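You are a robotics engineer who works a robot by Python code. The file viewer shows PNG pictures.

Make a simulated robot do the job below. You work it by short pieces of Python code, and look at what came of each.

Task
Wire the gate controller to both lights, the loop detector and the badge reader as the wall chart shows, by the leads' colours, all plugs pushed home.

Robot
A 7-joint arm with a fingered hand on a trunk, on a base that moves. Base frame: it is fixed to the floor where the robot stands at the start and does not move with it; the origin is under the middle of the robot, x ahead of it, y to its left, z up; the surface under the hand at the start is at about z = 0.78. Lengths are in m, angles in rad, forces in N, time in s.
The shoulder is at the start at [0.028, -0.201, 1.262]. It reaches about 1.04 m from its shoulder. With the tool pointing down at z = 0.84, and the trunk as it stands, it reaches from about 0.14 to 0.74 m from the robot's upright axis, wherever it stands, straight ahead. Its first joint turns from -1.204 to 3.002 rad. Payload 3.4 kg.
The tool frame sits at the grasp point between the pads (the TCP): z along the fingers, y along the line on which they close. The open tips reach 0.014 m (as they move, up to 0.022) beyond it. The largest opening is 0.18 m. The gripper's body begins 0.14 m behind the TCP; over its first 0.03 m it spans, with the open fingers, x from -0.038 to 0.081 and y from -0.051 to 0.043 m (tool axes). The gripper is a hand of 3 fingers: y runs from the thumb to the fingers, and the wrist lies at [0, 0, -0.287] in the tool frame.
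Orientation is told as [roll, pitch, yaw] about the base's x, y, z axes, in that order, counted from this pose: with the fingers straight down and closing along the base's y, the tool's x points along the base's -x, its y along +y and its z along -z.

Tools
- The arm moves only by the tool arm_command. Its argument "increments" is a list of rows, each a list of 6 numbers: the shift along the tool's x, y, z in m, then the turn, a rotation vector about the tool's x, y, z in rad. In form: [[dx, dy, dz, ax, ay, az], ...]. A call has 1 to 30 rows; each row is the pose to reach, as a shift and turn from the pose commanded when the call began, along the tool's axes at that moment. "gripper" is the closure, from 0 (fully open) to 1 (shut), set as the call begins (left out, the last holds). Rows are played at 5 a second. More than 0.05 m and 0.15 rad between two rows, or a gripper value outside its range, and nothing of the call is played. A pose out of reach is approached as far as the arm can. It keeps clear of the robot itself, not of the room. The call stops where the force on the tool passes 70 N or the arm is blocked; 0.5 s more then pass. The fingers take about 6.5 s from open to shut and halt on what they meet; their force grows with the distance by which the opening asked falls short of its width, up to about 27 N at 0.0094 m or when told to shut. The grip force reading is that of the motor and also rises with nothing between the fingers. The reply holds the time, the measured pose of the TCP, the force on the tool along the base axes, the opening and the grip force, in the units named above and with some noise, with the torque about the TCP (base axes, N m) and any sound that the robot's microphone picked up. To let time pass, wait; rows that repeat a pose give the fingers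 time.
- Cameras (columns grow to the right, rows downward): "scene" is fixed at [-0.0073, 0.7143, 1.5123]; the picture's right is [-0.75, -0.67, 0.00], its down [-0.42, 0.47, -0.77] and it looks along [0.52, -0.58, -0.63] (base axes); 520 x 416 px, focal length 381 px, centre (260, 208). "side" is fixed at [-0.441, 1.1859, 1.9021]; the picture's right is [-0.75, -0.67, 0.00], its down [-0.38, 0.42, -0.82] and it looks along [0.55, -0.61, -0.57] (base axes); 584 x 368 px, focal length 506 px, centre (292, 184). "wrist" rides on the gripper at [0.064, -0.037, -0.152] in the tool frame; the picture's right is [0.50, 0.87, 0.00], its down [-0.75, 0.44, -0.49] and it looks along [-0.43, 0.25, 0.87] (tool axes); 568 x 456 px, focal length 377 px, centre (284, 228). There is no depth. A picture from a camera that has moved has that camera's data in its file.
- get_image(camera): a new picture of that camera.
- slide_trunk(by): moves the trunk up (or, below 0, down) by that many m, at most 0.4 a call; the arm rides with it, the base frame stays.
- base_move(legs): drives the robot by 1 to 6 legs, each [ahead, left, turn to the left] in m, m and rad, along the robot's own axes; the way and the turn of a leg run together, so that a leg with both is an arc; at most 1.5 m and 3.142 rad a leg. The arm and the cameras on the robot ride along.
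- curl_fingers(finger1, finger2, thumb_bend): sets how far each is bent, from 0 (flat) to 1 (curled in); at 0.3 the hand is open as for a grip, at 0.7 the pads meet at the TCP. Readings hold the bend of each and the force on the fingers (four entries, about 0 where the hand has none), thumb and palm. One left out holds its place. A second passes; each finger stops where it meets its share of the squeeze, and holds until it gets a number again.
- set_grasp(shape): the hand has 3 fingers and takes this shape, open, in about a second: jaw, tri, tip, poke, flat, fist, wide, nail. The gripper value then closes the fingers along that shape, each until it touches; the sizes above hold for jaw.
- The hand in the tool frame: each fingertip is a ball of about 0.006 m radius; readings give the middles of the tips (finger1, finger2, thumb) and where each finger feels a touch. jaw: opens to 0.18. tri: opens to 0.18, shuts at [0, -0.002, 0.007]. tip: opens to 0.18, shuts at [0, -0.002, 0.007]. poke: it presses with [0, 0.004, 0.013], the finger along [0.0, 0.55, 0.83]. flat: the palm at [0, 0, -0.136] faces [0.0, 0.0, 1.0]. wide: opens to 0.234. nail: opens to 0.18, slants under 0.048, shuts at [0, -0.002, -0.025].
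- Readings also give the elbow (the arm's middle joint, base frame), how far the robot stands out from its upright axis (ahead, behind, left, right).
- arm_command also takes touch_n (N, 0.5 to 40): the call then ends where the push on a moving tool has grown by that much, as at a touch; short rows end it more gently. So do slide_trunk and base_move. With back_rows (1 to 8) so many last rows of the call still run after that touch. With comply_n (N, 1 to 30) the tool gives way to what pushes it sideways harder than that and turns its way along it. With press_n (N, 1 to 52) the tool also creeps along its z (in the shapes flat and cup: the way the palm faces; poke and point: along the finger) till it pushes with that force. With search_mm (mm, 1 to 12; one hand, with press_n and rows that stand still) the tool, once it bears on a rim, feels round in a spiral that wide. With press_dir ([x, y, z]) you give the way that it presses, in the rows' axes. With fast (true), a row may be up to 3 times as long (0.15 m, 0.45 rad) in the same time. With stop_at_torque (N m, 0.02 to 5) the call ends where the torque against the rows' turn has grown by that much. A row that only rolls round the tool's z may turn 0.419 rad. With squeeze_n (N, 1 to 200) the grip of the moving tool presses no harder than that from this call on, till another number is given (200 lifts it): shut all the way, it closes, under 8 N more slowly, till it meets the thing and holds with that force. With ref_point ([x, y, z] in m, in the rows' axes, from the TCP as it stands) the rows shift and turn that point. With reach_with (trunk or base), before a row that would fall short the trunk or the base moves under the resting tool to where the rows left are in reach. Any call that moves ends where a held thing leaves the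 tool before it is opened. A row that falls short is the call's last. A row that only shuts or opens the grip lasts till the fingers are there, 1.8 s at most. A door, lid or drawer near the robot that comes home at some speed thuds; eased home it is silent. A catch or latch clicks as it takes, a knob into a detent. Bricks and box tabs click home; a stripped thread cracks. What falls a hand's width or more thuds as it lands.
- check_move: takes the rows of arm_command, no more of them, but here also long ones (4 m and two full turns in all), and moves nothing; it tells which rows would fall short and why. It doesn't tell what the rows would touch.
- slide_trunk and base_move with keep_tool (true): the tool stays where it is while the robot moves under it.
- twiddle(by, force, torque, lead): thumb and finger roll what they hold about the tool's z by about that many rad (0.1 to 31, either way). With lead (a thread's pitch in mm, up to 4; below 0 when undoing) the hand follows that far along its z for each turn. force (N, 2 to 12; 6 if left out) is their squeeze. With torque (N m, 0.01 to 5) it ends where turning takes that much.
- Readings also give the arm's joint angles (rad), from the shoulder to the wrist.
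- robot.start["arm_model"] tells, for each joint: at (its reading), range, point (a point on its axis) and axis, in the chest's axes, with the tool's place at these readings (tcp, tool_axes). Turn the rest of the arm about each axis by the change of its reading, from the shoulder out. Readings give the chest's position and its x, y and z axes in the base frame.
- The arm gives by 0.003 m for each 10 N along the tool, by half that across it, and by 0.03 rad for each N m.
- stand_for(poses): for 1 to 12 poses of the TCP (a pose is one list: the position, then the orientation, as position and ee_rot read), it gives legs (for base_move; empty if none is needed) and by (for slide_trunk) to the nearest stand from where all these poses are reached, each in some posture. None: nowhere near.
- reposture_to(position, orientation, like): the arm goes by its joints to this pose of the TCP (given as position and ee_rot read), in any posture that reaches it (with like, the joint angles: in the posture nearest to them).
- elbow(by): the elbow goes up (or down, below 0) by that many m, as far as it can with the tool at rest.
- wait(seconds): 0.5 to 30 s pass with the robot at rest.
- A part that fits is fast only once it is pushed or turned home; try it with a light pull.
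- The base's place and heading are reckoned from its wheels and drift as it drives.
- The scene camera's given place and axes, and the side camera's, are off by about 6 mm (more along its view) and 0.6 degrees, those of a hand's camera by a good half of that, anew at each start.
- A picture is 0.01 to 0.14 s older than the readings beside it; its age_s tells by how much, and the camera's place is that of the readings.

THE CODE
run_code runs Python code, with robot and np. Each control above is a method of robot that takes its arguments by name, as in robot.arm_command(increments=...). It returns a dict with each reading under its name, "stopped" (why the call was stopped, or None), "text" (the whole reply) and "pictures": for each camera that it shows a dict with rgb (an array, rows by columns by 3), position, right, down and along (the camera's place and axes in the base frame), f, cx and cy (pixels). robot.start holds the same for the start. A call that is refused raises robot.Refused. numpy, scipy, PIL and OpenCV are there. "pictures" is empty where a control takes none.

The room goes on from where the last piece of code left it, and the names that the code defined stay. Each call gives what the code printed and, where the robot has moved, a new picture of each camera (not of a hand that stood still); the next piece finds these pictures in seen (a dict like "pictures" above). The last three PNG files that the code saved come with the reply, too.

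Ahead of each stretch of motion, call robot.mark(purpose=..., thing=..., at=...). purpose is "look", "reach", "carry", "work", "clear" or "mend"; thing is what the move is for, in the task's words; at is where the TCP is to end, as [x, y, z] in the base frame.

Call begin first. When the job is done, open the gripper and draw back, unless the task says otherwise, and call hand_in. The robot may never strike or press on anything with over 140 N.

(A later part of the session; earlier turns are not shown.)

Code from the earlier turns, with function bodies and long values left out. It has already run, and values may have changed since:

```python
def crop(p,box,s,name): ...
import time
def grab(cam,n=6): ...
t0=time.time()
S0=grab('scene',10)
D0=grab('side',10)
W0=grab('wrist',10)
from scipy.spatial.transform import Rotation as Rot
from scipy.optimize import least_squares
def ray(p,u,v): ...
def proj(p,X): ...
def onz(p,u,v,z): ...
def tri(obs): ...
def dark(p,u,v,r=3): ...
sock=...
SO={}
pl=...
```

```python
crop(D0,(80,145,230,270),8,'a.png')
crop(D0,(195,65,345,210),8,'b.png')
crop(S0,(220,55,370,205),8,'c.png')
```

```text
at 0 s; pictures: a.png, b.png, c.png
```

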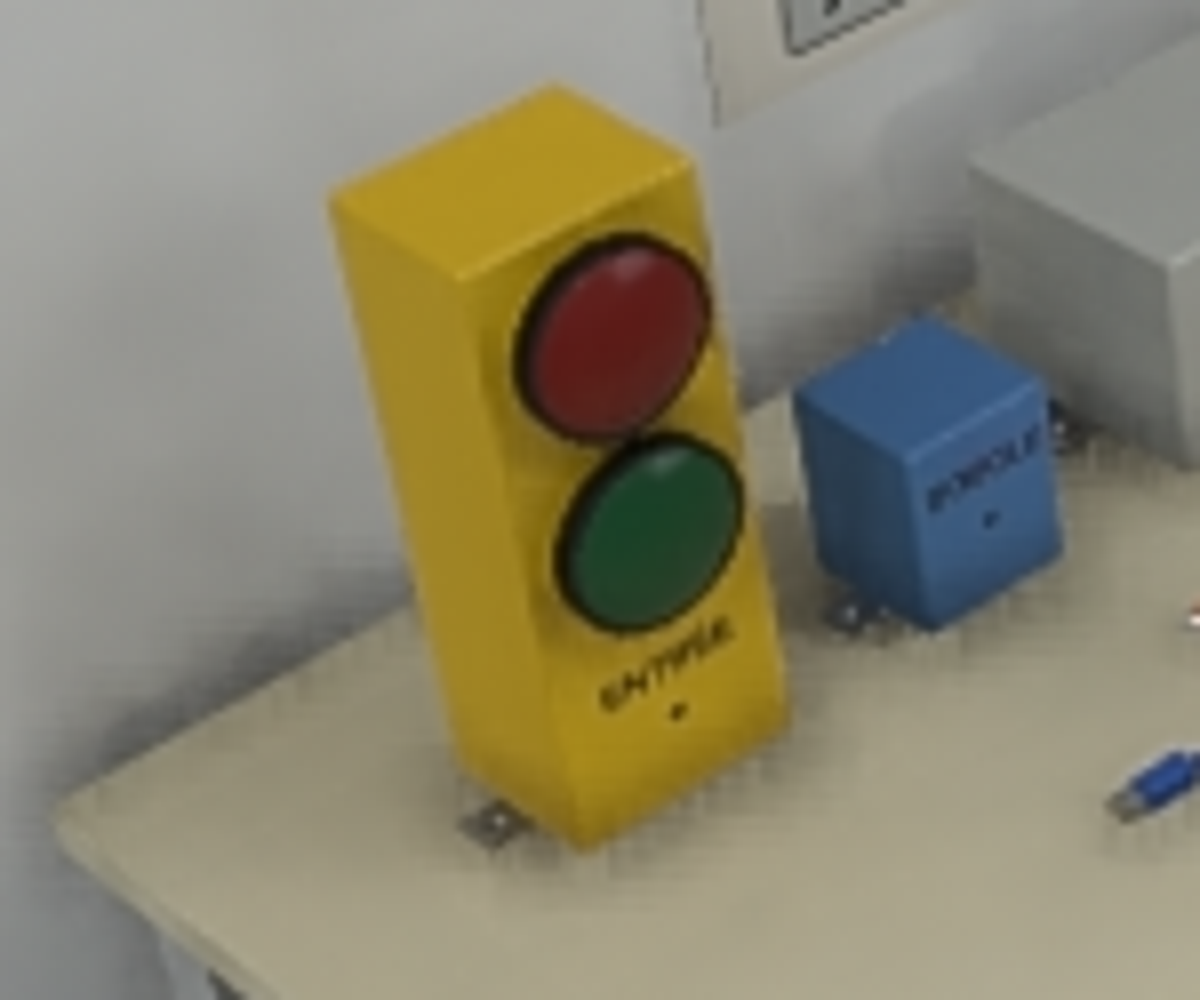

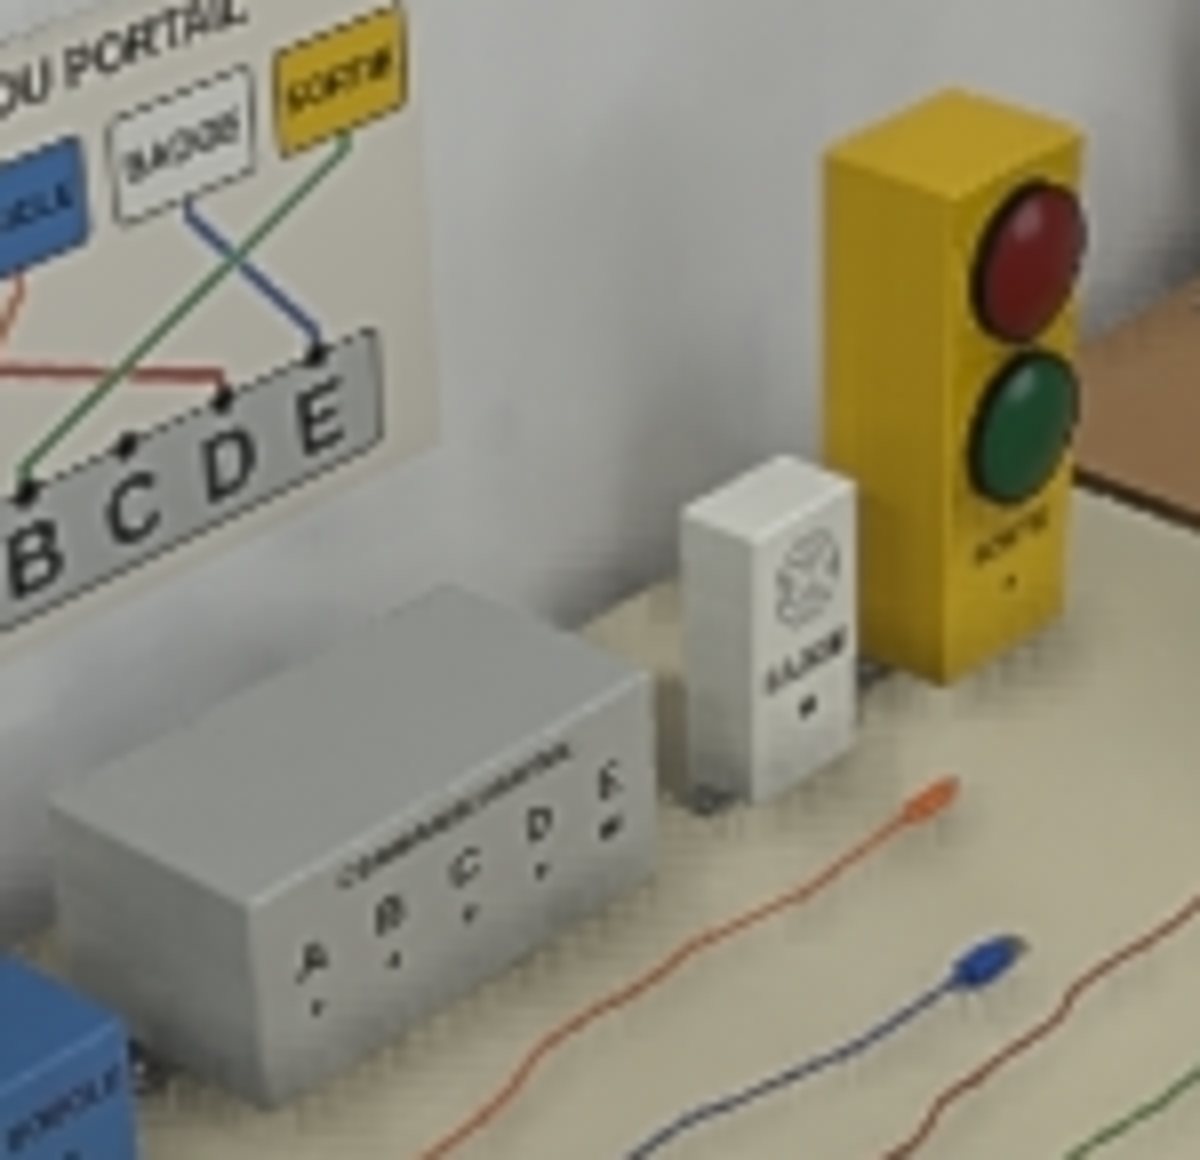

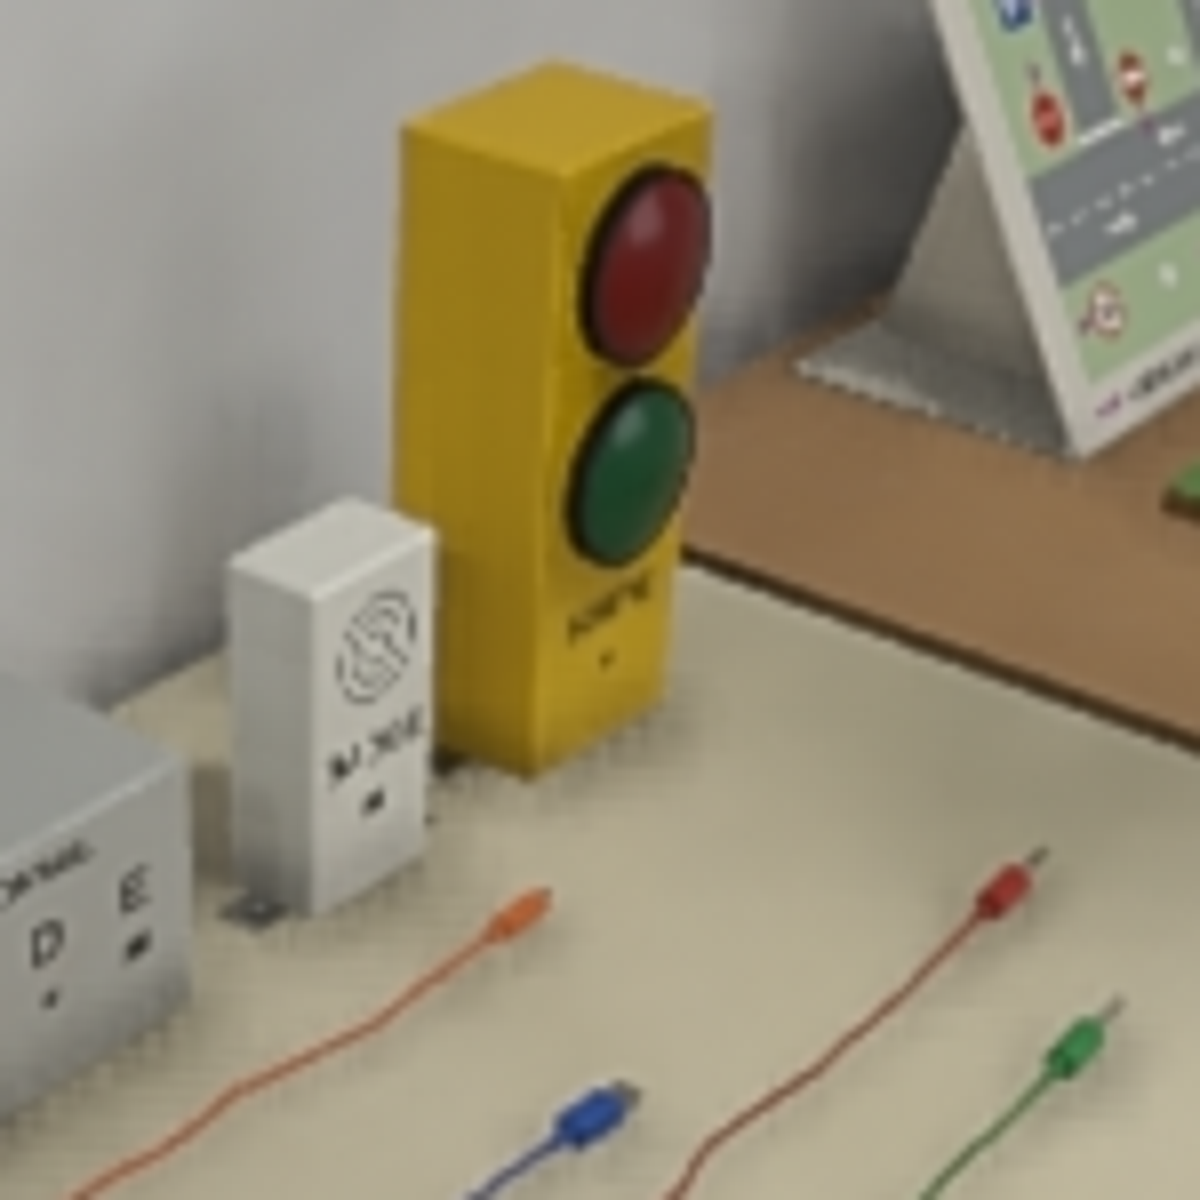

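```python
def cv(o,s): return lambda u,v:(o[0]+u/s,o[1]+v/s)
s1=cv((0,145),7);s2=cv((220,55),8);s3=cv((110,110),6);d1=cv((80,145),8);d2=cv((195,65),8);w1=cv((0,0),2);w2=cv((220,180),3)
# corner code: (side +1 left,-1 right; back; top)
CO=[]
def add(box,cam,f,L):
    for c,u,v in L: CO.append((box,cam,c,f(u,v)))
add('ENT','S',s1,[((1,0,1),222,331),((-1,0,1),578,173),((1,1,1),86,217),((-1,1,1),433,71),((1,0,0),527,996),((-1,0,0),797,820)])
add('ENT','D',d1,[((1,0,1),461,278),((-1,0,1),693,158),((1,1,1),327,197),((-1,1,1),556,82),((1,0,0),584,857),((-1,0,0),793,724),((1,1,0),460,765)])
add('BOU','S',s1,[((1,0,1),921,523),((-1,0,1),1093,419),((1,1,1),803,433),((-1,1,1),973,337),((1,0,0),971,709),((-1,0,0),1133,604)])
add('BOU','D',d1,[((1,0,1),907,461),((-1,0,1),1045,383),((1,1,1),791,388),((-1,1,1),925,314),((1,0,0),932,633),((-1,0,0),1064,551)])
add('SOR','S',s2,[((1,0,1),560,177),((-1,0,1),713,103),((1,1,1),402,126),((-1,1,1),556,58),((1,0,0),532,781),((-1,0,0),666,700)])
add('SOR','D',d2,[((1,0,1),953,200),((-1,0,1),1086,132),((1,1,1),823,153),((-1,1,1),955,86),((1,0,0),944,687),((-1,0,0),1064,612)])
add('SOR','W',w1,[((1,0,0),470,677),((-1,0,0),353,632)])
add('BAD','S',s2,[((1,0,1),311,598),((-1,0,1),437,528),((1,1,1),228,564),((-1,1,1),352,496),((1,0,0),312,916),((-1,0,0),425,846)])
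add('BAD','D',d2,[((1,0,1),753,541),((-1,0,1),857,482),((1,1,1),682,512),((-1,1,1),787,453),((1,0,0),755,806),((-1,0,0),854,744)])
add('CTL','S',s3,[((1,0,1),408,460),((-1,0,1),801,240),((1,1,1),229,356),((-1,1,1),619,155),((1,0,0),438,645),((-1,0,0),803,418)])
add('CTL','D',d2,[((1,0,1),251,908),((-1,0,1),650,673),((1,1,1),49,800),((-1,1,1),445,580),((1,0,0),269,1110),((-1,0,0),654,868)])
add('CTL','W',w2,[((-1,0,0),380,610),((-1,0,1),409,790)])
SO['SOR'][1]=(D0,*dark(D0,321.3,137.7,2))
names=['ENT','BOU','CTL','BAD','SOR']
def pert(p,e):
    R=Rot.from_rotvec(e[3:]).as_matrix();q=dict(p);q['position']=p['position']+e[:3]
    for k in('right','down','along'):q[k]=R@p[k]
    return q
def corner(b,c,zt):
    x,y,a,w,d,h=b; n=np.array([np.cos(a),np.sin(a),0]);l=np.array([-np.sin(a),np.cos(a),0])
    return np.array([x,y,zt])+l*c[0]*w/2+n*c[1]*d+np.array([0,0,h*c[2]])
R0=np.diag([-1.,1,-1])
def Rof(rpy): return Rot.from_euler('xyz',rpy).as_matrix()@R0
st=robot.start;Rs=Rof(st['ee_rot']);tipsW=np.array(st['position'])+np.array(st['fingertips'])@Rs.T
hs=cv((380,0),8)
tipobs=[('S',0,hs(598,803)),('S',1,hs(128,675)),('S',2,hs(511,622))]
plugn=['gR','rR','bR','oR','oL','bL','rL','gL']
def unpack(x):
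    C={'S':pert(S0,x[0:6]),'D':pert(D0,x[6:12]),'W':pert(W0,x[12:18])}
    B={n:x[18+6*i:24+6*i] for i,n in enumerate(names)}
    zt=x[48];hz=dict(zip(names,x[49:54]));pit=x[54];PL=x[55:].reshape(-1,2)
    SK={}
    for k in sock:
        n=k if k in names else 'CTL';b=B[n];off=0 if k in names else (2-'ABCDE'.index(k))*pit
        SK[k]=corner(b,(off/b[3]*2,0,hz[n]/b[5]),zt)
    for k,q in zip(plugn,PL): SK[k]=np.r_[q,zt+(0.007 if k[0] in 'rg' else 0.005)]
    return C,B,zt,SK
def res(x):
    C,B,zt,SK=unpack(x);r=[]
    for box,cam,c,uv in CO: r+=list((proj(C[cam],corner(B[box],c,zt))-uv)/0.4)
    for k in SK:
        for p,u,v in SO[k]:
            cam='S' if p is S0 else 'D' if p is D0 else 'W'
            if k=='oL' and cam=='W':continue
            r+=list((proj(C[cam],SK[k])-[u,v])/(0.3 if k in sock else 0.6))
    for cam,i,uv in tipobs: r+=list((proj(C[cam],tipsW[i])-uv)/0.6)
    r+=list(x[:18]/np.r_[[.006]*3,[.008]*3,[.006]*3,[.008]*3,[.003]*3,[.005]*3]);r.append((zt-.78)/.005)
    return np.array(r)
x0=np.r_[np.zeros(18),[.71,.52,0,.1,.08,.26],[.72,.35,0,.07,.07,.09],[.727,.1,0,.26,.12,.1],[.735,-.15,0,.07,.05,.15],[.74,-.32,0,.1,.08,.26],.78,[.045]*5,.05,np.ravel([onz(*SO[k][0],.786)[:2] for k in plugn])]
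sol=least_squares(res,x0,loss='soft_l1');C,B,zt,SK=unpack(sol.x)
print(np.sqrt(np.mean(sol.fun**2)),sol.x[:18].reshape(3,6),zt,sol.x[49:55])
for k in B:print(k,B[k])
for k in SK:print(k,SK[k])
eS,eD=sol.x[:6].copy(),sol.x[6:12].copy()
print('table',onz(C['W'],210.5,25,zt),onz(C['W'],545,226,zt),onz(C['D'],80+396/3,60+858/3,zt),onz(C['D'],80+22/3,60+560/3,zt))
for t in tipsW: print(proj(W0,t)*2)
```

```text
0.581598416291843 [[-0.0007  0.0015  0.0028 -0.0083  0.0008 -0.0026]
 [-0.001  -0.0048  0.0045  0.0053 -0.0008 -0.0017]
 [ 0.0029  0.0008 -0.0025 -0.0094  0.0019 -0.0023]] 0.7805709640236601 [0.0422 0.0409 0.0412 0.0411 0.041  0.0497]
ENT [0.7214 0.5107 0.0225 0.1073 0.0866 0.2862]
BOU [0.7258 0.3406 0.0139 0.0775 0.0781 0.0953]
CTL [0.7292 0.0912 0.0177 0.2655 0.1371 0.1147]
BAD [ 0.7341 -0.1585  0.0232  0.0803  0.0463  0.1549]
SOR [ 0.7362 -0.3267  0.0206  0.1077  0.0856  0.2846]
ENT [0.7214 0.5107 0.8227]
BOU [0.7258 0.3406 0.8215]
A [0.7275 0.1906 0.8217]
B [0.7284 0.1409 0.8217]
C [0.7292 0.0912 0.8217]
D [0.7301 0.0416 0.8217]
E [ 0.731  -0.0081  0.8217]
BAD [ 0.7341 -0.1585  0.8217]
SOR [ 0.7362 -0.3267  0.8215]
gR [ 0.4317 -0.2501  0.7876]
rR [ 0.5161 -0.3323  0.7876]
bR [ 0.5517 -0.0819  0.7856]
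oR [ 0.6639 -0.1775  0.7856]
oL [0.6401 0.2825 0.7856]
bL [0.5723 0.3813 0.7856]
rL [0.4343 0.4247 0.7876]
gL [0.3636 0.5075 0.7876]
table [ 0.3186 -0.509   0.7806] [0.3114 0.0148 0.7806] [0.2943 0.6817 0.7806] [0.9061 0.6942 0.7806]
[988.7846 176.9201]
[571.5431 692.9326]
[156.7078 180.3047]
at 0 s; pictures: none, as the robot has not moved
```

```python
p0=np.array(st['position'])
rad=np.array([-np.cos(np.pi/6),np.sin(np.pi/6),0]);nrm=Rs@np.cross(rad,[0,0,1])
pts=[]
for uv in [(428,258),(247,438),(166,578),(128,675)]:
    d=ray(C['S'],*hs(*uv));o=C['S']['position'];X=o+d*((p0-o)@nrm)/(d@nrm);t=Rs.T@(X-p0);pts.append([t@rad,t[2]])
pts=np.array(pts);print(pts,np.linalg.norm(np.diff(pts,axis=0),axis=1),np.degrees(np.arctan2(*np.diff(pts,axis=0).T)))
AM=st['arm_model'];qa=np.array(AM['at']);rng=np.array(AM['range']);PT=np.array(AM['point']);AX=np.array(AM['axis']);AX/=np.linalg.norm(AX,axis=1)[:,None]
def rod(a,t):
    K=np.array([[0,-a[2],a[1]],[a[2],0,-a[0]],[-a[1],a[0],0]]);return np.eye(3)+np.sin(t)*K+(1-np.cos(t))*K@K
def fk(q,cp,cR,full=False):
    R=cR.copy();t=cp.copy();ps=[];ax=[]
    for i in range(7):
        ps.append(R@PT[i]+t);ax.append(R@AX[i])
        Ri=rod(AX[i],q[i]-qa[i]);t=t+R@(PT[i]-Ri@PT[i]);R=R@Ri
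    p=R@np.array(AM['tcp'])+t;Rt=R@np.array(AM['tool_axes']).T
    return (p,Rt,np.array(ps),np.array(ax)) if full else (p,Rt)
cp0=np.array(st['chest position']);cR0=np.array(st['chest axes']).T
print(fk(np.array(st['joint angles']),cp0,cR0))
def ik(p,R,q0,cp,cR,w=0.003):
    def f(q):
        pp,RR=fk(q,cp,cR);return np.r_[pp-p,0.3*Rot.from_matrix(RR@R.T).as_rotvec(),w*(q-q0)]
    s=least_squares(f,np.clip(q0,rng[:,0]+.06,rng[:,1]-.06),bounds=(rng[:,0]+.05,rng[:,1]-.05));return s.x,np.linalg.norm(s.fun[:6])
def RT(yaw,tilt,roll=0): return Rof([roll,-tilt,yaw])
print(RT(0,.5)[:,2])
seq=[('oL',1.57,'BOU'),('oR',-1.57,'A'),('bR',-1.57,'BAD'),('bL',1.57,'E'),('rL',1.57,'ENT'),('rR',-1.57,'D'),('gR',-1.57,'SOR'),('gL',1.57,'B')]
for sh in [(0,0.3,-0.05),(0.05,0.3,-0.05)]:
    print(sh);q=qa.copy()
    for a,yw,b in seq:
        for nm,p,R in [(a,SK[a],RT(yw,.5)),(b,SK[b]-[.015,0,0],RT(0,.5))]:
            q,e=ik(p,R,np.array([1.0,1.2,-.2,1.4,-1.2,1.2,1.0-(yw if nm==a else 0)]),cp0+sh,cR0);print(nm,np.round(q,2),round(e,4))
```

```text
[[ 0.0334 -0.1372]
 [ 0.0758 -0.0771]
 [ 0.0914 -0.028 ]
 [ 0.0965  0.0073]] [0.0736 0.0515 0.0357] [35.1724 17.5628  8.2573]
(array([ 0.3325, -0.3972,  1.114 ]), array([[-1.    , -0.0002,  0.0027],
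       [-0.0002,  1.    , -0.0057],
       [-0.0027, -0.0057, -1.    ]]))
[ 0.4794  0.     -0.8776]
(0, 0.3, -0.05)
oL [ 0.97  0.42 -0.89  1.07 -1.79  1.39  0.4 ] 0.0001
BOU [ 1.03  0.18 -0.93  1.3  -2.64  1.49  2.37] 0.0001
oR [ 0.99  0.59 -0.51  0.9  -2.81  1.71  2.95] 0.0424
A [ 0.93  0.47 -0.8   1.46 -2.53  1.45  2.21] 0.0001
bR [ 0.54  0.62 -0.16  1.58 -2.81  1.96  2.95] 0.0872
BAD [ 0.85  0.93 -0.65  1.16 -2.07  1.14  1.58] 0.0001
bL [ 0.9   0.35 -0.92  1.31 -1.91  1.38  0.68] 0.0001
E [ 0.85  0.79 -0.68  1.4  -2.29  1.28  1.91] 0.0001
rL [ 0.69  0.36 -0.89  1.76 -2.1   1.47  0.99] 0.0001
ENT [ 1.19 -0.21 -1.08  0.83 -2.65  1.37  2.49] 0.0001
rR [ 0.44  0.89 -0.08  1.41 -2.77  1.75  2.95] 0.0001
D [ 0.86  0.72 -0.7   1.45 -2.36  1.33  2.  ] 0.0001
gR [ 0.11  0.79  0.21  1.84 -2.81  1.96  2.95] 0.0172
SOR [ 1.02  0.92 -0.67  0.57 -1.85  1.06  1.01] 0.0001
gL [ 0.6   0.17 -0.93  1.83 -2.31  1.55  1.14] 0.0001
B [ 0.9   0.56 -0.76  1.48 -2.48  1.42  2.14] 0.0001
(0.05, 0.3, -0.05)
oL [ 0.89  0.51 -0.88  1.3  -1.8   1.39  0.52] 0.0001
BOU [ 0.95  0.23 -0.92  1.5  -2.67  1.59  2.43] 0.0001
oR [ 0.78  0.67 -0.34  1.22 -2.81  1.83  2.95] 0.0476
A [ 0.84  0.53 -0.77  1.66 -2.55  1.53  2.27] 0.0001
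bR [ 0.32  0.63  0.    1.81 -2.81  1.96  2.95] 0.0921
BAD [ 0.71  1.05 -0.6   1.36 -2.04  1.13  1.67] 0.0001
bL [ 0.82  0.4  -0.9   1.51 -1.96  1.4   0.78] 0.0001
E [ 0.73  0.87 -0.62  1.6  -2.29  1.31  1.99] 0.0001
rL [ 0.6   0.37 -0.87  1.91 -2.17  1.52  1.06] 0.0001
ENT [ 1.1  -0.15 -1.08  1.09 -2.71  1.51  2.57] 0.0001
rR [ 0.24  0.91  0.09  1.57 -2.76  1.79  2.95] 0.0001
D [ 0.76  0.79 -0.65  1.64 -2.36  1.38  2.07] 0.0001
gR [-0.07  0.76  0.36  1.98 -2.81  1.96  2.95] 0.0134
SOR [ 0.81  1.07 -0.61  0.86 -1.79  1.06  1.14] 0.0
gL [ 0.5   0.16 -0.93  1.96 -2.39  1.61  1.19] 0.0001
B [ 0.81  0.62 -0.73  1.67 -2.49  1.49  2.21] 0.0001
at 0 s; pictures: none, as the robot has not moved
```

```python
def RP(yaw,th):
    f=np.array([np.cos(yaw),np.sin(yaw),0]);u=np.array([0,0,1.])
    z=f*np.sin(th)-u*np.cos(th);y=-f*np.cos(th)-u*np.sin(th);return np.stack([np.cross(y,z),y,z],1)
def rpy(R): return Rot.from_matrix(R@R0.T).as_euler('xyz')
TH=np.radians(55)
print(rpy(RP(0,TH)),rpy(RP(1.57,TH)),rpy(RP(-1.57,TH)))
for sh in [(0,0.15,0),(0,0.3,0),(0,0.4,0),(0,0.3,-0.1)]:
    print(sh);q=qa.copy();pp,RR=p0+[0,sh[1],sh[2]],Rs
    for a,yw,b in seq:
        for nm,p,R in [(a,SK[a]+[0,0,.01],RP(yw,TH)),(b,SK[b]+[-.015,0,.01],RP(0,TH))]:
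            rv=Rot.from_matrix(R@RR.T).as_rotvec()
            if nm=='oL' and rv[2]<0: rv=rv*(1-2*np.pi/np.linalg.norm(rv))
            for s in np.linspace(0,1,7)[1:]:
                q,e=ik(pp+(p-pp)*s,Rot.from_rotvec(rv*s).as_matrix()@RR,q*.9+.1*np.array([.6,1.,-.5,1.5,-1.2,0,0]),cp0+sh,cR0)
            pp,RR=p,R
            print(nm,np.round(q,2),round(e,4),fk(q,cp0+sh,cR0,1)[2][3])
crop(W0,(280,315,340,350),16,'a.png');crop(W0,(365,295,425,330),16,'b.png');crop(S0,(155,225,215,290),16,'c.png')
```

```text
[-0.9599  0.      1.5708] [-0.9599  0.      3.1408] [-0.9599  0.      0.0008]
(0, 0.15, 0)
oL [-1.1   2.52  0.68  1.88 -2.81 -0.23  1.12] 0.2278 [ 0.3325 -0.2609  1.379 ]
BOU [-1.1   2.52  0.9   1.99 -2.43  0.57  1.76] 0.3077 [ 0.333  -0.2568  1.3849]
oR [-1.1   2.52  0.57  1.61 -1.81  1.16  2.47] 0.1935 [ 0.3319 -0.2631  1.3765]
A [-1.1   2.52  0.79  1.96 -2.53  0.61  1.85] 0.2099 [ 0.3329 -0.2586  1.3819]
bR [-1.1   2.52  0.66  1.85 -1.78  1.29  2.68] 0.197 [ 0.3324 -0.2613  1.3785]
BAD [-1.1   2.52  0.42  1.74 -2.81  0.52  2.13] 0.0569 [ 0.3306 -0.2666  1.3733]
bL [-1.1   2.52  0.76  2.03 -2.81 -0.11  1.16] 0.2635 [ 0.3328 -0.2593  1.381 ]
E [-1.1   2.52  0.59  1.89 -2.75  0.62  2.06] 0.1042 [ 0.332  -0.2628  1.3768]
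rL [-1.1   2.52  0.79  2.22 -2.81 -0.01  1.18] 0.2608 [ 0.3329 -0.2586  1.3819]
ENT [-1.1   2.52  1.    2.02 -2.34  0.52  1.68] 0.4294 [ 0.3328 -0.2553  1.3876]
rR [-1.1   2.52  0.31  1.69 -1.87  1.16  2.63] 0.092 [ 0.3294 -0.2693  1.3713]
D [-1.1   2.52  0.65  1.91 -2.69  0.63  1.99] 0.1274 [ 0.3323 -0.2615  1.3782]
gR [-1.1   2.52  0.39  1.93 -1.88  1.29  2.83] 0.0986 [ 0.3303 -0.2673  1.3728]
SOR [-1.1   2.24  0.39  1.51 -2.81  0.22  1.86] 0.0531 [ 0.2671 -0.3453  1.3428]
gL [-1.1   2.52  0.86  2.33 -2.81  0.06  1.22] 0.3187 [ 0.333  -0.2574  1.3838]
B [-1.1   2.52  0.75  1.95 -2.58  0.62  1.89] 0.1806 [ 0.3327 -0.2595  1.3808]
(0, 0.3, 0)
oL [ 0.78  0.39 -0.73  0.8  -1.39  1.29 -1.67] 0.0001 [ 0.2953 -0.0291  1.0139]
BOU [ 1.47  0.2  -1.97  1.49 -2.74  1.15  1.82] 0.0 [0.4075 0.0515 1.2005]
oR [ 1.16  0.47 -1.38  0.76 -2.74  1.64  1.97] 0.0 [ 0.3568 -0.0462  1.1183]
A [ 1.6   0.47 -2.16  1.68 -2.81  0.99  1.92] 0.0003 [ 0.3838 -0.0537  1.2452]
bR [ 1.14  0.59 -1.53  1.32 -2.58  1.96  2.31] 0.0 [ 0.3334 -0.0876  1.1145]
BAD [ 1.    1.17 -1.36  1.37 -2.35  0.29  0.71] 0.0002 [ 0.1811 -0.244   1.1684]
bL [ 1.65  0.24 -2.52  1.24 -2.61 -0.64  0.96] 0.0 [0.4087 0.0264 1.2577]
E [ 0.87  1.01 -1.15  1.65 -2.76  0.69  1.05] 0.0 [ 0.2096 -0.2115  1.1196]
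rL [ 0.75  0.65 -1.33  1.61 -1.37  0.64 -1.15] 0.0 [ 0.2498 -0.11    1.0241]
ENT [ 1.41 -0.22 -1.94  1.04 -2.62  1.14  1.74] 0.0 [0.389  0.2124 1.1814]
rR [ 1.08  1.01 -1.48  1.33 -2.64  1.61  2.09] 0.0 [ 0.232 -0.211  1.152]
D [ 0.92  0.94 -1.21  1.69 -2.81  0.79  1.12] 0.0028 [ 0.2327 -0.1943  1.1143]
gR [ 1.2   1.06 -1.75  1.69 -2.53  1.78  2.4 ] 0.0 [ 0.2273 -0.2211  1.1742]
SOR [ 0.46  0.93 -0.34  0.83 -1.38  0.52 -0.92] 0.0003 [ 0.1567 -0.2042  1.0597]
gL [ 0.48  0.45 -1.06  1.73 -1.87  0.81 -0.84] 0.0 [ 0.2001 -0.0449  0.9478]
B [ 1.7   0.5  -2.31  1.7  -2.81  0.91  2.02] 0.0053 [ 0.3786 -0.0658  1.2764]
(0, 0.4, 0)
oL [ 0.81  0.51 -0.75  0.7  -1.28  1.39 -1.81] 0.0001 [0.2906 0.031  1.0332]
BOU [ 1.47  0.44 -1.97  1.64 -2.81  1.08  1.79] 0.0006 [0.3856 0.0608 1.2058]
oR [ 1.16  0.55 -1.34  0.65 -2.75  1.47  1.86] 0.0001 [0.344  0.0234 1.1236]
A [ 1.3   0.84 -1.7   1.71 -2.81  0.86  1.44] 0.0103 [ 0.2959 -0.0674  1.1768]
bR [ 1.16  0.75 -1.56  1.32 -2.58  1.81  2.23] 0.0 [ 0.3039 -0.0408  1.1347]
BAD [ 1.62  1.1  -2.26  1.19 -2.74 -0.    1.46] 0.0001 [ 0.2254 -0.134   1.2465]
bL [ 1.64  0.45 -2.47  1.27 -2.81 -0.72  1.  ] 0.0 [0.386  0.0506 1.2544]
E [ 1.06  1.14 -1.42  1.51 -2.61  0.43  1.02] 0.0001 [ 0.1942 -0.1385  1.1708]
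rL [ 1.7   0.53 -2.52  1.73 -2.56 -0.4   0.66] 0.0 [0.3719 0.0205 1.2735]
ENT [ 1.39  0.06 -1.87  1.36 -2.75  1.2   1.74] 0.0 [0.4053 0.204  1.1752]
rR [ 1.03  1.07 -1.38  1.14 -2.67  1.4   1.94] 0.0 [ 0.2117 -0.1238  1.1532]
D [ 0.67  1.04 -0.88  1.58 -2.63  0.6   0.79] 0.0 [ 0.1757 -0.12    1.1007]
gR [ 1.29  1.17 -1.86  1.57 -2.54  1.56  2.29] 0.0 [ 0.1954 -0.1446  1.2002]
SOR [ 1.26  0.83 -2.21  0.18 -2.81 -0.69  1.74] 0.0013 [ 0.2854 -0.069   1.1534]
gL [ 1.54  0.53 -2.29  1.9  -2.56 -0.08  0.61] 0.0 [0.3722 0.0251 1.2233]
B [ 0.61  0.86 -0.79  1.7  -2.81  0.83  0.85] 0.0005 [ 0.1967 -0.0782  1.0519]
(0, 0.3, -0.1)
oL [ 0.83  0.48 -0.71  1.03 -1.4   1.34 -1.44] 0.0001 [ 0.3001 -0.0596  0.9376]
BOU [ 1.27  0.35 -1.44  1.66 -2.81  1.36  1.37] 0.0001 [ 0.3825 -0.0046  1.0456]
oR [ 1.21  0.59 -1.23  1.03 -2.81  1.86  1.86] 0.0 [ 0.3454 -0.0896  1.0452]
A [ 1.19  0.71 -1.34  1.83 -2.77  1.19  1.24] 0.0 [ 0.318  -0.1293  1.0449]
bR [ 1.5   0.62 -1.86  1.45 -2.24  1.96  2.41] 0.0 [ 0.3575 -0.1009  1.1216]
BAD [ 1.32  1.28 -1.57  1.5  -2.14  0.4   0.61] 0.0001 [ 0.1657 -0.2609  1.1241]
bL [ 0.95  0.59 -1.18  1.35 -1.19  0.94 -1.24] 0.0 [ 0.3043 -0.0903  0.9683]
E [ 0.66  0.99 -0.66  1.77 -2.57  0.9   0.68] 0.0 [ 0.1845 -0.2119  0.9933]
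rL [ 0.73  0.66 -1.08  1.79 -1.55  0.87 -0.86] 0.0 [ 0.25   -0.1143  0.9282]
ENT [ 1.32 -0.09 -1.5   1.26 -2.81  1.38  1.43] 0.0 [0.3956 0.1633 1.0597]
rR [ 1.07  1.12 -1.23  1.53 -2.68  1.79  1.92] 0.0 [ 0.2025 -0.2351  1.0738]
D [ 1.01  1.01 -1.12  1.82 -2.64  0.93  1.  ] 0.0 [ 0.2287 -0.2113  1.0469]
gR [ 1.23  1.18 -1.54  1.87 -2.53  1.96  2.23] 0.0001 [ 0.1932 -0.2457  1.1006]
SOR [ 0.62  1.19 -0.68  1.03 -1.29  0.48 -0.64] 0.0002 [ 0.1401 -0.2518  1.0434]
gL [ 0.7   0.51 -1.13  1.92 -1.87  0.86 -0.54] 0.0 [ 0.2596 -0.0634  0.8986]
B [ 0.79  0.73 -0.82  1.86 -2.81  1.19  0.88] 0.0002 [ 0.254  -0.1394  0.9579]
at 0 s; pictures: a.png, b.png, c.png
```

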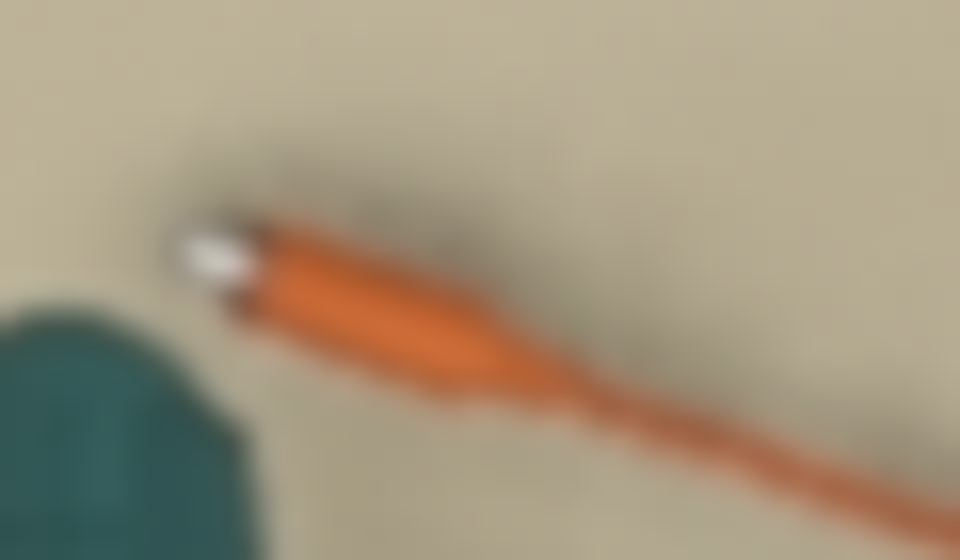

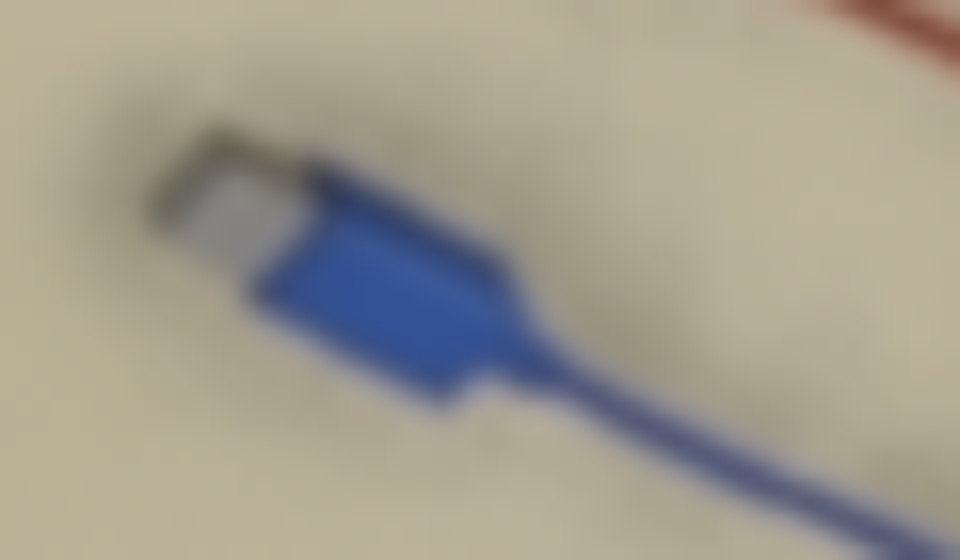

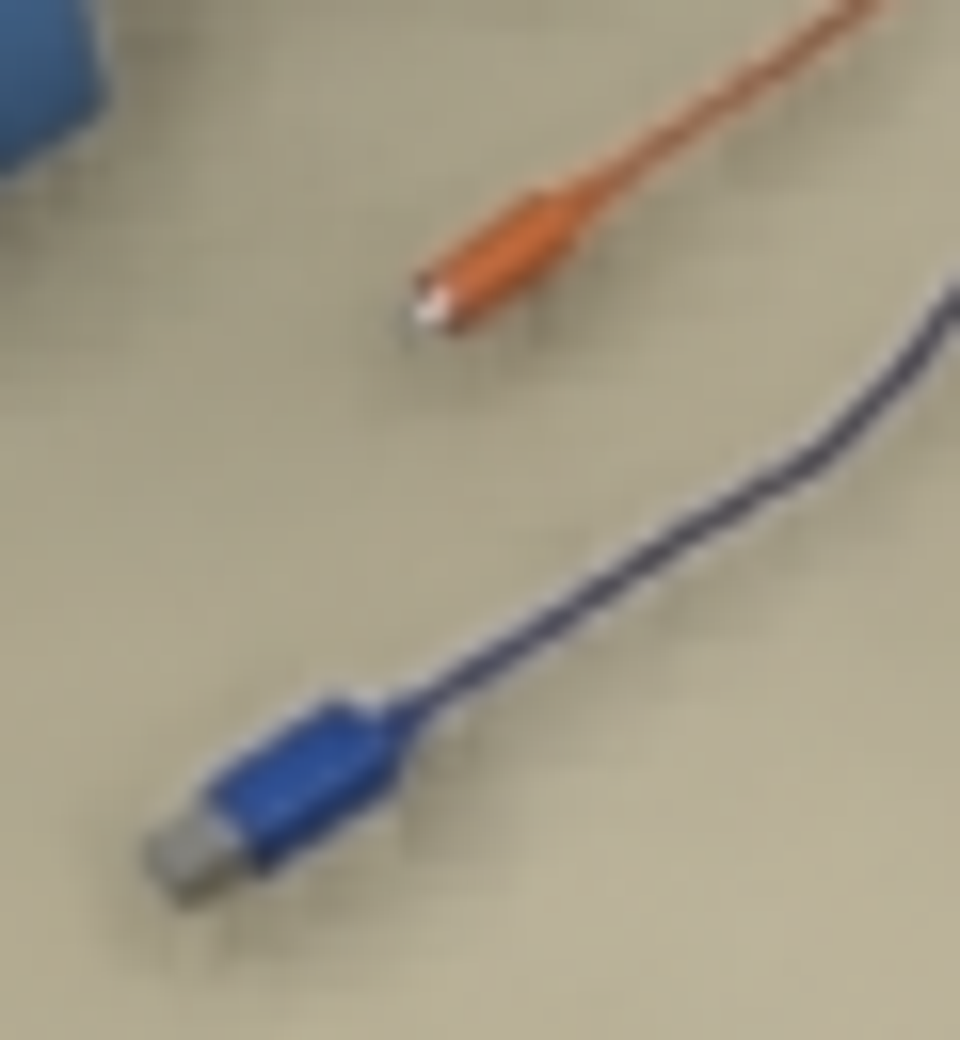

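```python
LOG=[]
def rec(r,show=True):
    global last
    last=r;LOG.append(r)
    if show:
        print({k:r[k] for k in r if k not in('pictures','text','chest axes','stands out','chest position','trunk travel left (down, up)','shape','arm_model')})
    return r
last=robot.start
def pose(r=None):
    r=r or last;return np.array(r['position']),Rof(r['ee_rot'])
def rows_from(poses,ref=None):
    p,R=ref or pose();out=[];prev=np.zeros(3)
    for q,Q in poses:
        rv=Rot.from_matrix(R.T@Q).as_rotvec();n=np.linalg.norm(rv)
        if n>2:
            alt=rv*(1-2*np.pi/n)
            if np.linalg.norm(alt-prev)<np.linalg.norm(rv-prev):rv=alt
        prev=rv;out.append([float(x) for x in np.r_[R.T@(q-p),rv]])
    return out
from scipy.spatial.transform import Slerp
from scipy.interpolate import PchipInterpolator
def path(wps,dp=0.035,da=0.12,ref=None,ease=True):
    p,R=ref or pose();W=[(p,R)]+list(wps)
    c=[0]
    for (a,A),(b,Bm) in zip(W,W[1:]): c.append(c[-1]+max(np.linalg.norm(b-a)/dp,Rot.from_matrix(A.T@Bm).magnitude()/da,1e-3))
    c=np.array(c);n=int(np.ceil(c[-1]))+(1 if ease else 0)
    w=np.ones(n)
    if ease and n>2:w[0]=w[-1]=.5
    s=np.minimum(np.cumsum(w)/w.sum()*c[-1],c[-1])
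    PP=PchipInterpolator(c,np.array([a for a,_ in W]))(s);RR=Slerp(c,Rot.from_matrix([A for _,A in W]))(s).as_matrix()
    return list(zip(PP,RR))
c16=cv((155,225),16)
a=onz(C['S'],*c16(425,315),.786);b=onz(C['S'],*c16(590,195),.786);print(a,b,np.arctan2(*(a-b)[1::-1]))
robot.mark(purpose='reach',thing='left plug of the orange lead',at=[0.64,0.28,0.80])
r=rec(robot.base_move(legs=[[0.0,0.30,0.0]]))
TH=np.radians(50)
wp=[(np.array([.50,.08,1.02]),RP(0,TH*.55)),(np.array([.615,.255,.875]),RP(1.62,TH))]
rows=rows_from(path(wp,da=.125));print(len(rows));print(robot.check_move(increments=rows)['text'])
```

```text
[0.6386 0.3019 0.786 ] [0.6405 0.264  0.786 ] 1.6208636742244418
{'stopped': None, 't': 2.6, 'position': [0.3293, -0.1001, 1.1087], 'ee_rot': [0.002, 0.002, 0.0], 'wrist_force': [0.2, 0.6, 0.2], 'moment': [-0.02, 0.0, 0.02], 'gripper_width': 0.1802, 'grasp_force': 0.0, 'bend': [0.3, 0.3, 0.3], 'finger forces': [0.0, 0.0, 0.0, 0.1, 0.1, 0.1], 'fingertips': [[0.0835, 0.048, 0.0066], [-0.0831, 0.0482, 0.0071], [-0.0001, -0.0959, 0.0072]], 'joint angles': [0.379, 1.868, -0.164, 2.054, -1.236, 1.616, 1.984], 'elbow': [0.0172, -0.2671, 1.371], 'robot x, y, heading': [-0.0013, 0.3035, -0.002]}
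28
every row is in reach
fingertips at the last pose, as now bent (base frame): [[0.7, 0.235, 0.835], [0.535, 0.227, 0.835], [0.613, 0.323, 0.945]]
at 3 s; pictures: scene, wrist, side
```

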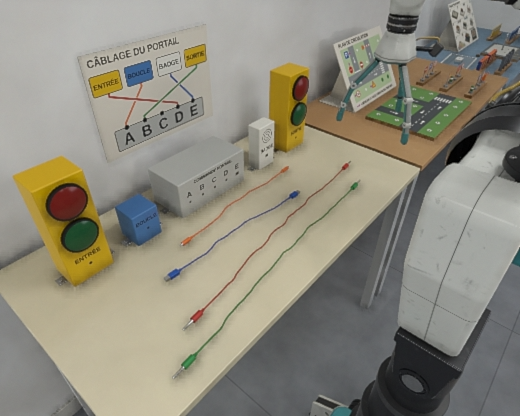

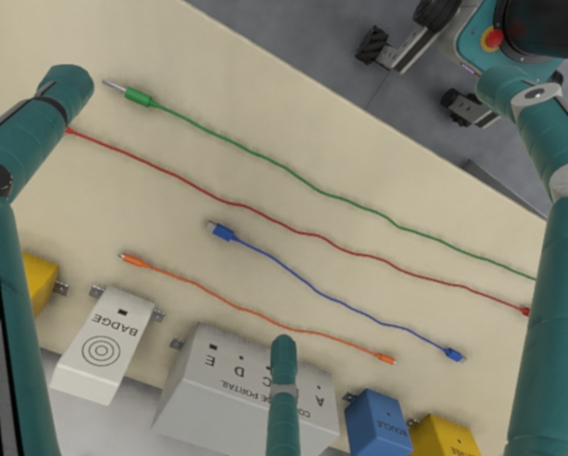

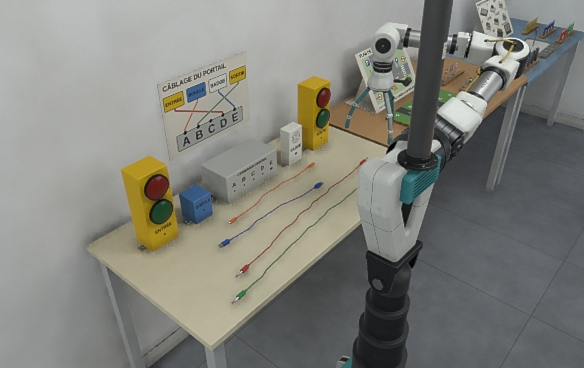

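```python
WP={}
WP['w1']=grab('wrist',10)
robot.mark(purpose='reach',thing='left plug of the orange lead',at=[0.64,0.28,0.80])
wp=[(np.array([.56,.12,.97]),RP(0.1,TH*.8))]
rows=rows_from(path(wp,da=.11));print(len(rows))
r=rec(robot.arm_command(increments=rows,gripper=0.8))
WP['w2']=grab('wrist',10)
crop(WP['w2'],(0,0,568,456),2,'a.png')
```

```text
18
{'stopped': None, 't': 7.5, 'position': [0.5595, 0.1225, 0.9714], 'ee_rot': [-0.695, 0.0, 1.666], 'wrist_force': [-0.7, 0.3, -0.6], 'moment': [0.04, -0.03, 0.04], 'gripper_width': 0.0355, 'grasp_force': 0.0, 'bend': [0.62, 0.62, 0.62], 'finger forces': [0.1, 0.0, 0.0, 0.1, 0.0, 0.1], 'fingertips': [[0.0201, 0.0122, 0.0077], [-0.0209, 0.0127, 0.0082], [-0.0008, -0.0241, 0.0063]], 'joint angles': [-0.874, 2.4, 0.67, 2.183, -2.244, 0.82, 1.627], 'elbow': [0.2746, -0.1414, 1.4283], "joints allow a turn about the tool's z of": [1.571, -4.712], 'robot x, y, heading': [-0.0012, 0.303, -0.002]}
at 8 s; pictures: scene, wrist, side, a.png
```

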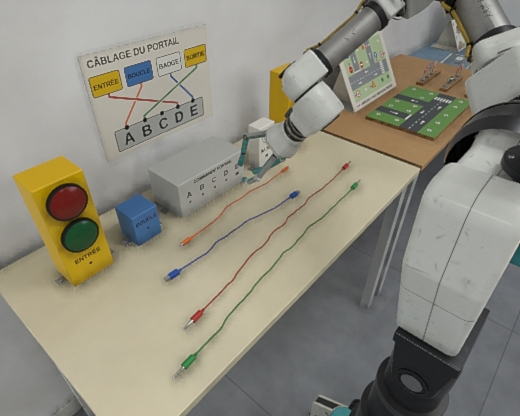

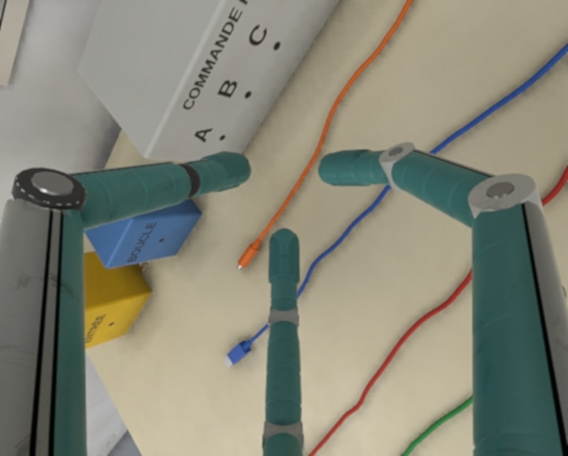

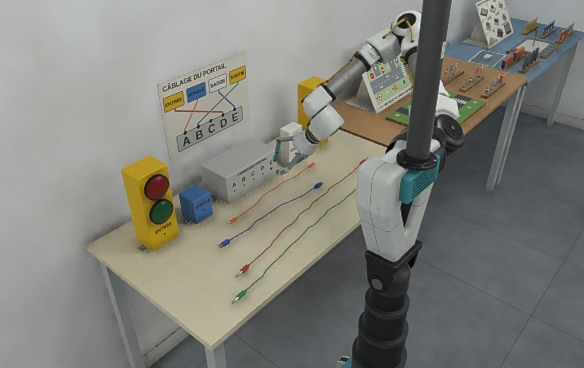

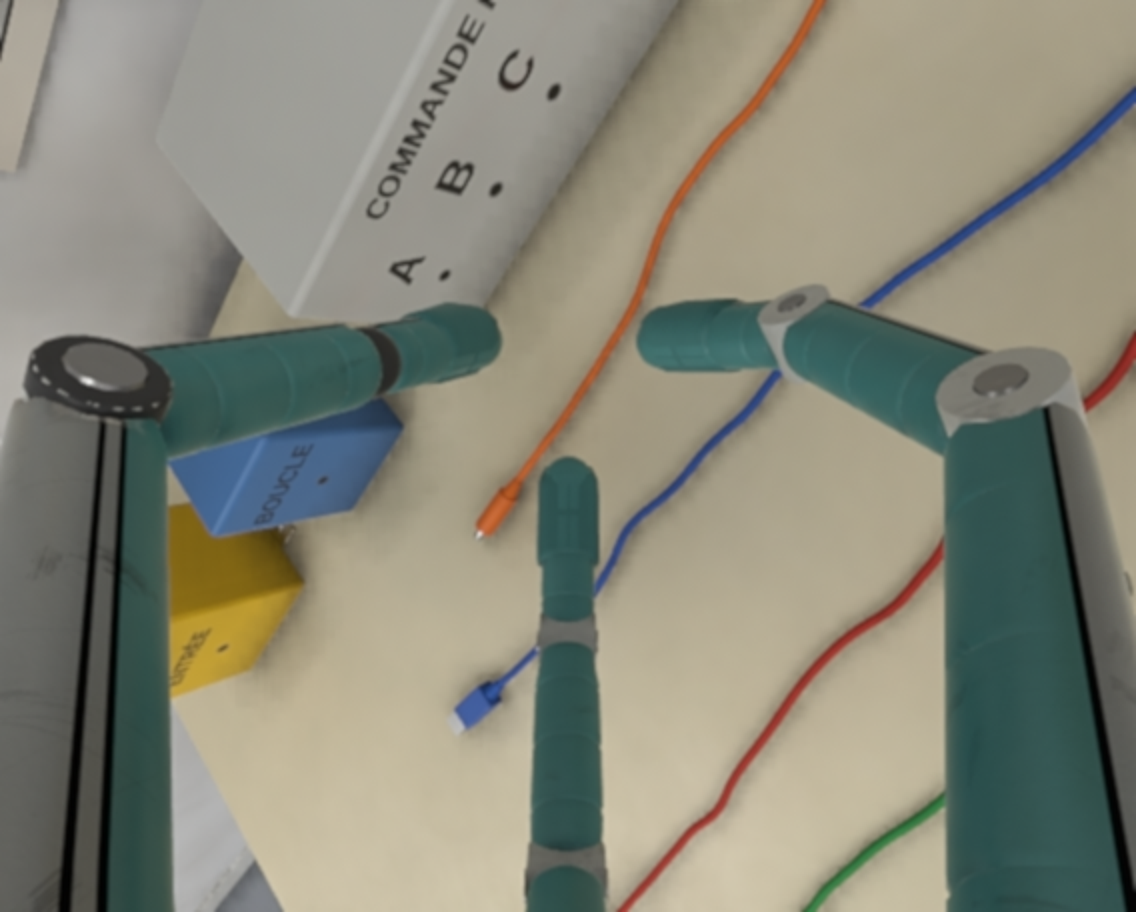

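```python
print(last['text'])
crop(seen['scene'],(225,70,355,200),8,'a.png')
p,R=pose();W=WP['w2']
print(R.T@(W['position']-p),R.T@W['right'],R.T@W['down'],R.T@W['along'])
def chk(wps,ref=None):
    ps=path(wps,dp=.15,da=.5,ease=False);print(len(ps),robot.check_move(increments=rows_from(ps))['text'])
chk([(np.array([.64,.28,.797]),RP(1.62,TH)),(np.array([.71,.34,.83]),RP(0,TH))])
chk([(np.array([.70,.51,.83]),RP(0,TH))])
chk([(np.array([.66,-.15,.80]),RP(-1.57,TH))])
crop(W,(150,130,430,340),4,'b.png')
```

```text
t: 7.5
position: [0.5595, 0.1225, 0.9714]
ee_rot: [-0.695, 0.0, 1.666]
wrist_force: [-0.7, 0.3, -0.6]
moment: [0.04, -0.03, 0.04]
gripper_width: 0.0355
grasp_force: 0.0
shape: jaw
bend: [0.62, 0.62, 0.62]
finger forces: [0.1, 0.0, 0.0, 0.1, 0.0, 0.1]
fingertips: [[0.0201, 0.0122, 0.0077], [-0.0209, 0.0127, 0.0082], [-0.0008, -0.0241, 0.0063]]
joint angles: [-0.874, 2.4, 0.67, 2.183, -2.244, 0.82, 1.627]
elbow: [0.2746, -0.1414, 1.4283]
joints allow a turn about the tool's z of: [1.571, -4.712]
trunk travel left (down, up): [-0.368, 0.174]
robot x, y, heading: [-0.0012, 0.303, -0.002]
stands out: [0.593, 0.26, 0.247, 0.536]
chest position: [0.0114, 0.2973, 1.2613]
chest axes: [[0.9996, -0.0023, -0.0293], [0.0024, 1.0, 0.0042], [0.0293, -0.0043, 0.9996]]
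[ 0.0648 -0.0359 -0.1514] [0.5    0.8661 0.0004] [-0.7544  0.4357 -0.491 ] [-0.4254  0.2451  0.8712]
7 would fall short: row 2, 3, 4, 5, 6, 7 (row 2: joint 1, 2, 5 at its end (1 is at the shoulder); short by 0.032 m and 0.157 rad; another posture of the arm reaches the last pose; with reach_with the robot looks for a place from which the rows are in reach)
fingertips at the last pose, as now bent (base frame): [[0.71, 0.318, 0.816], [0.71, 0.36, 0.816], [0.732, 0.339, 0.844]]
3 would fall short: row 1, 2, 3 (row 1: joint 1, 2 at its end (1 is at the shoulder); short by 0.05 m and 0.017 rad; another posture of the arm reaches the last pose; with reach_with the robot looks for a place from which the rows are in reach)
fingertips at the last pose, as now bent (base frame): [[0.699, 0.488, 0.816], [0.699, 0.53, 0.816], [0.722, 0.509, 0.844]]
4 would fall short: row 2, 3, 4 (row 2: joint 1, 2 at its end (1 is at the shoulder); short by 0.016 m and 0.087 rad; another posture of the arm reaches the last pose; with reach_with the robot looks for a place from which the rows are in reach)
fingertips at the last pose, as now bent (base frame): [[0.642, -0.15, 0.786], [0.684, -0.149, 0.787], [0.663, -0.172, 0.815]]
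at 8 s; pictures: scene, wrist, side, a.png, b.png
```

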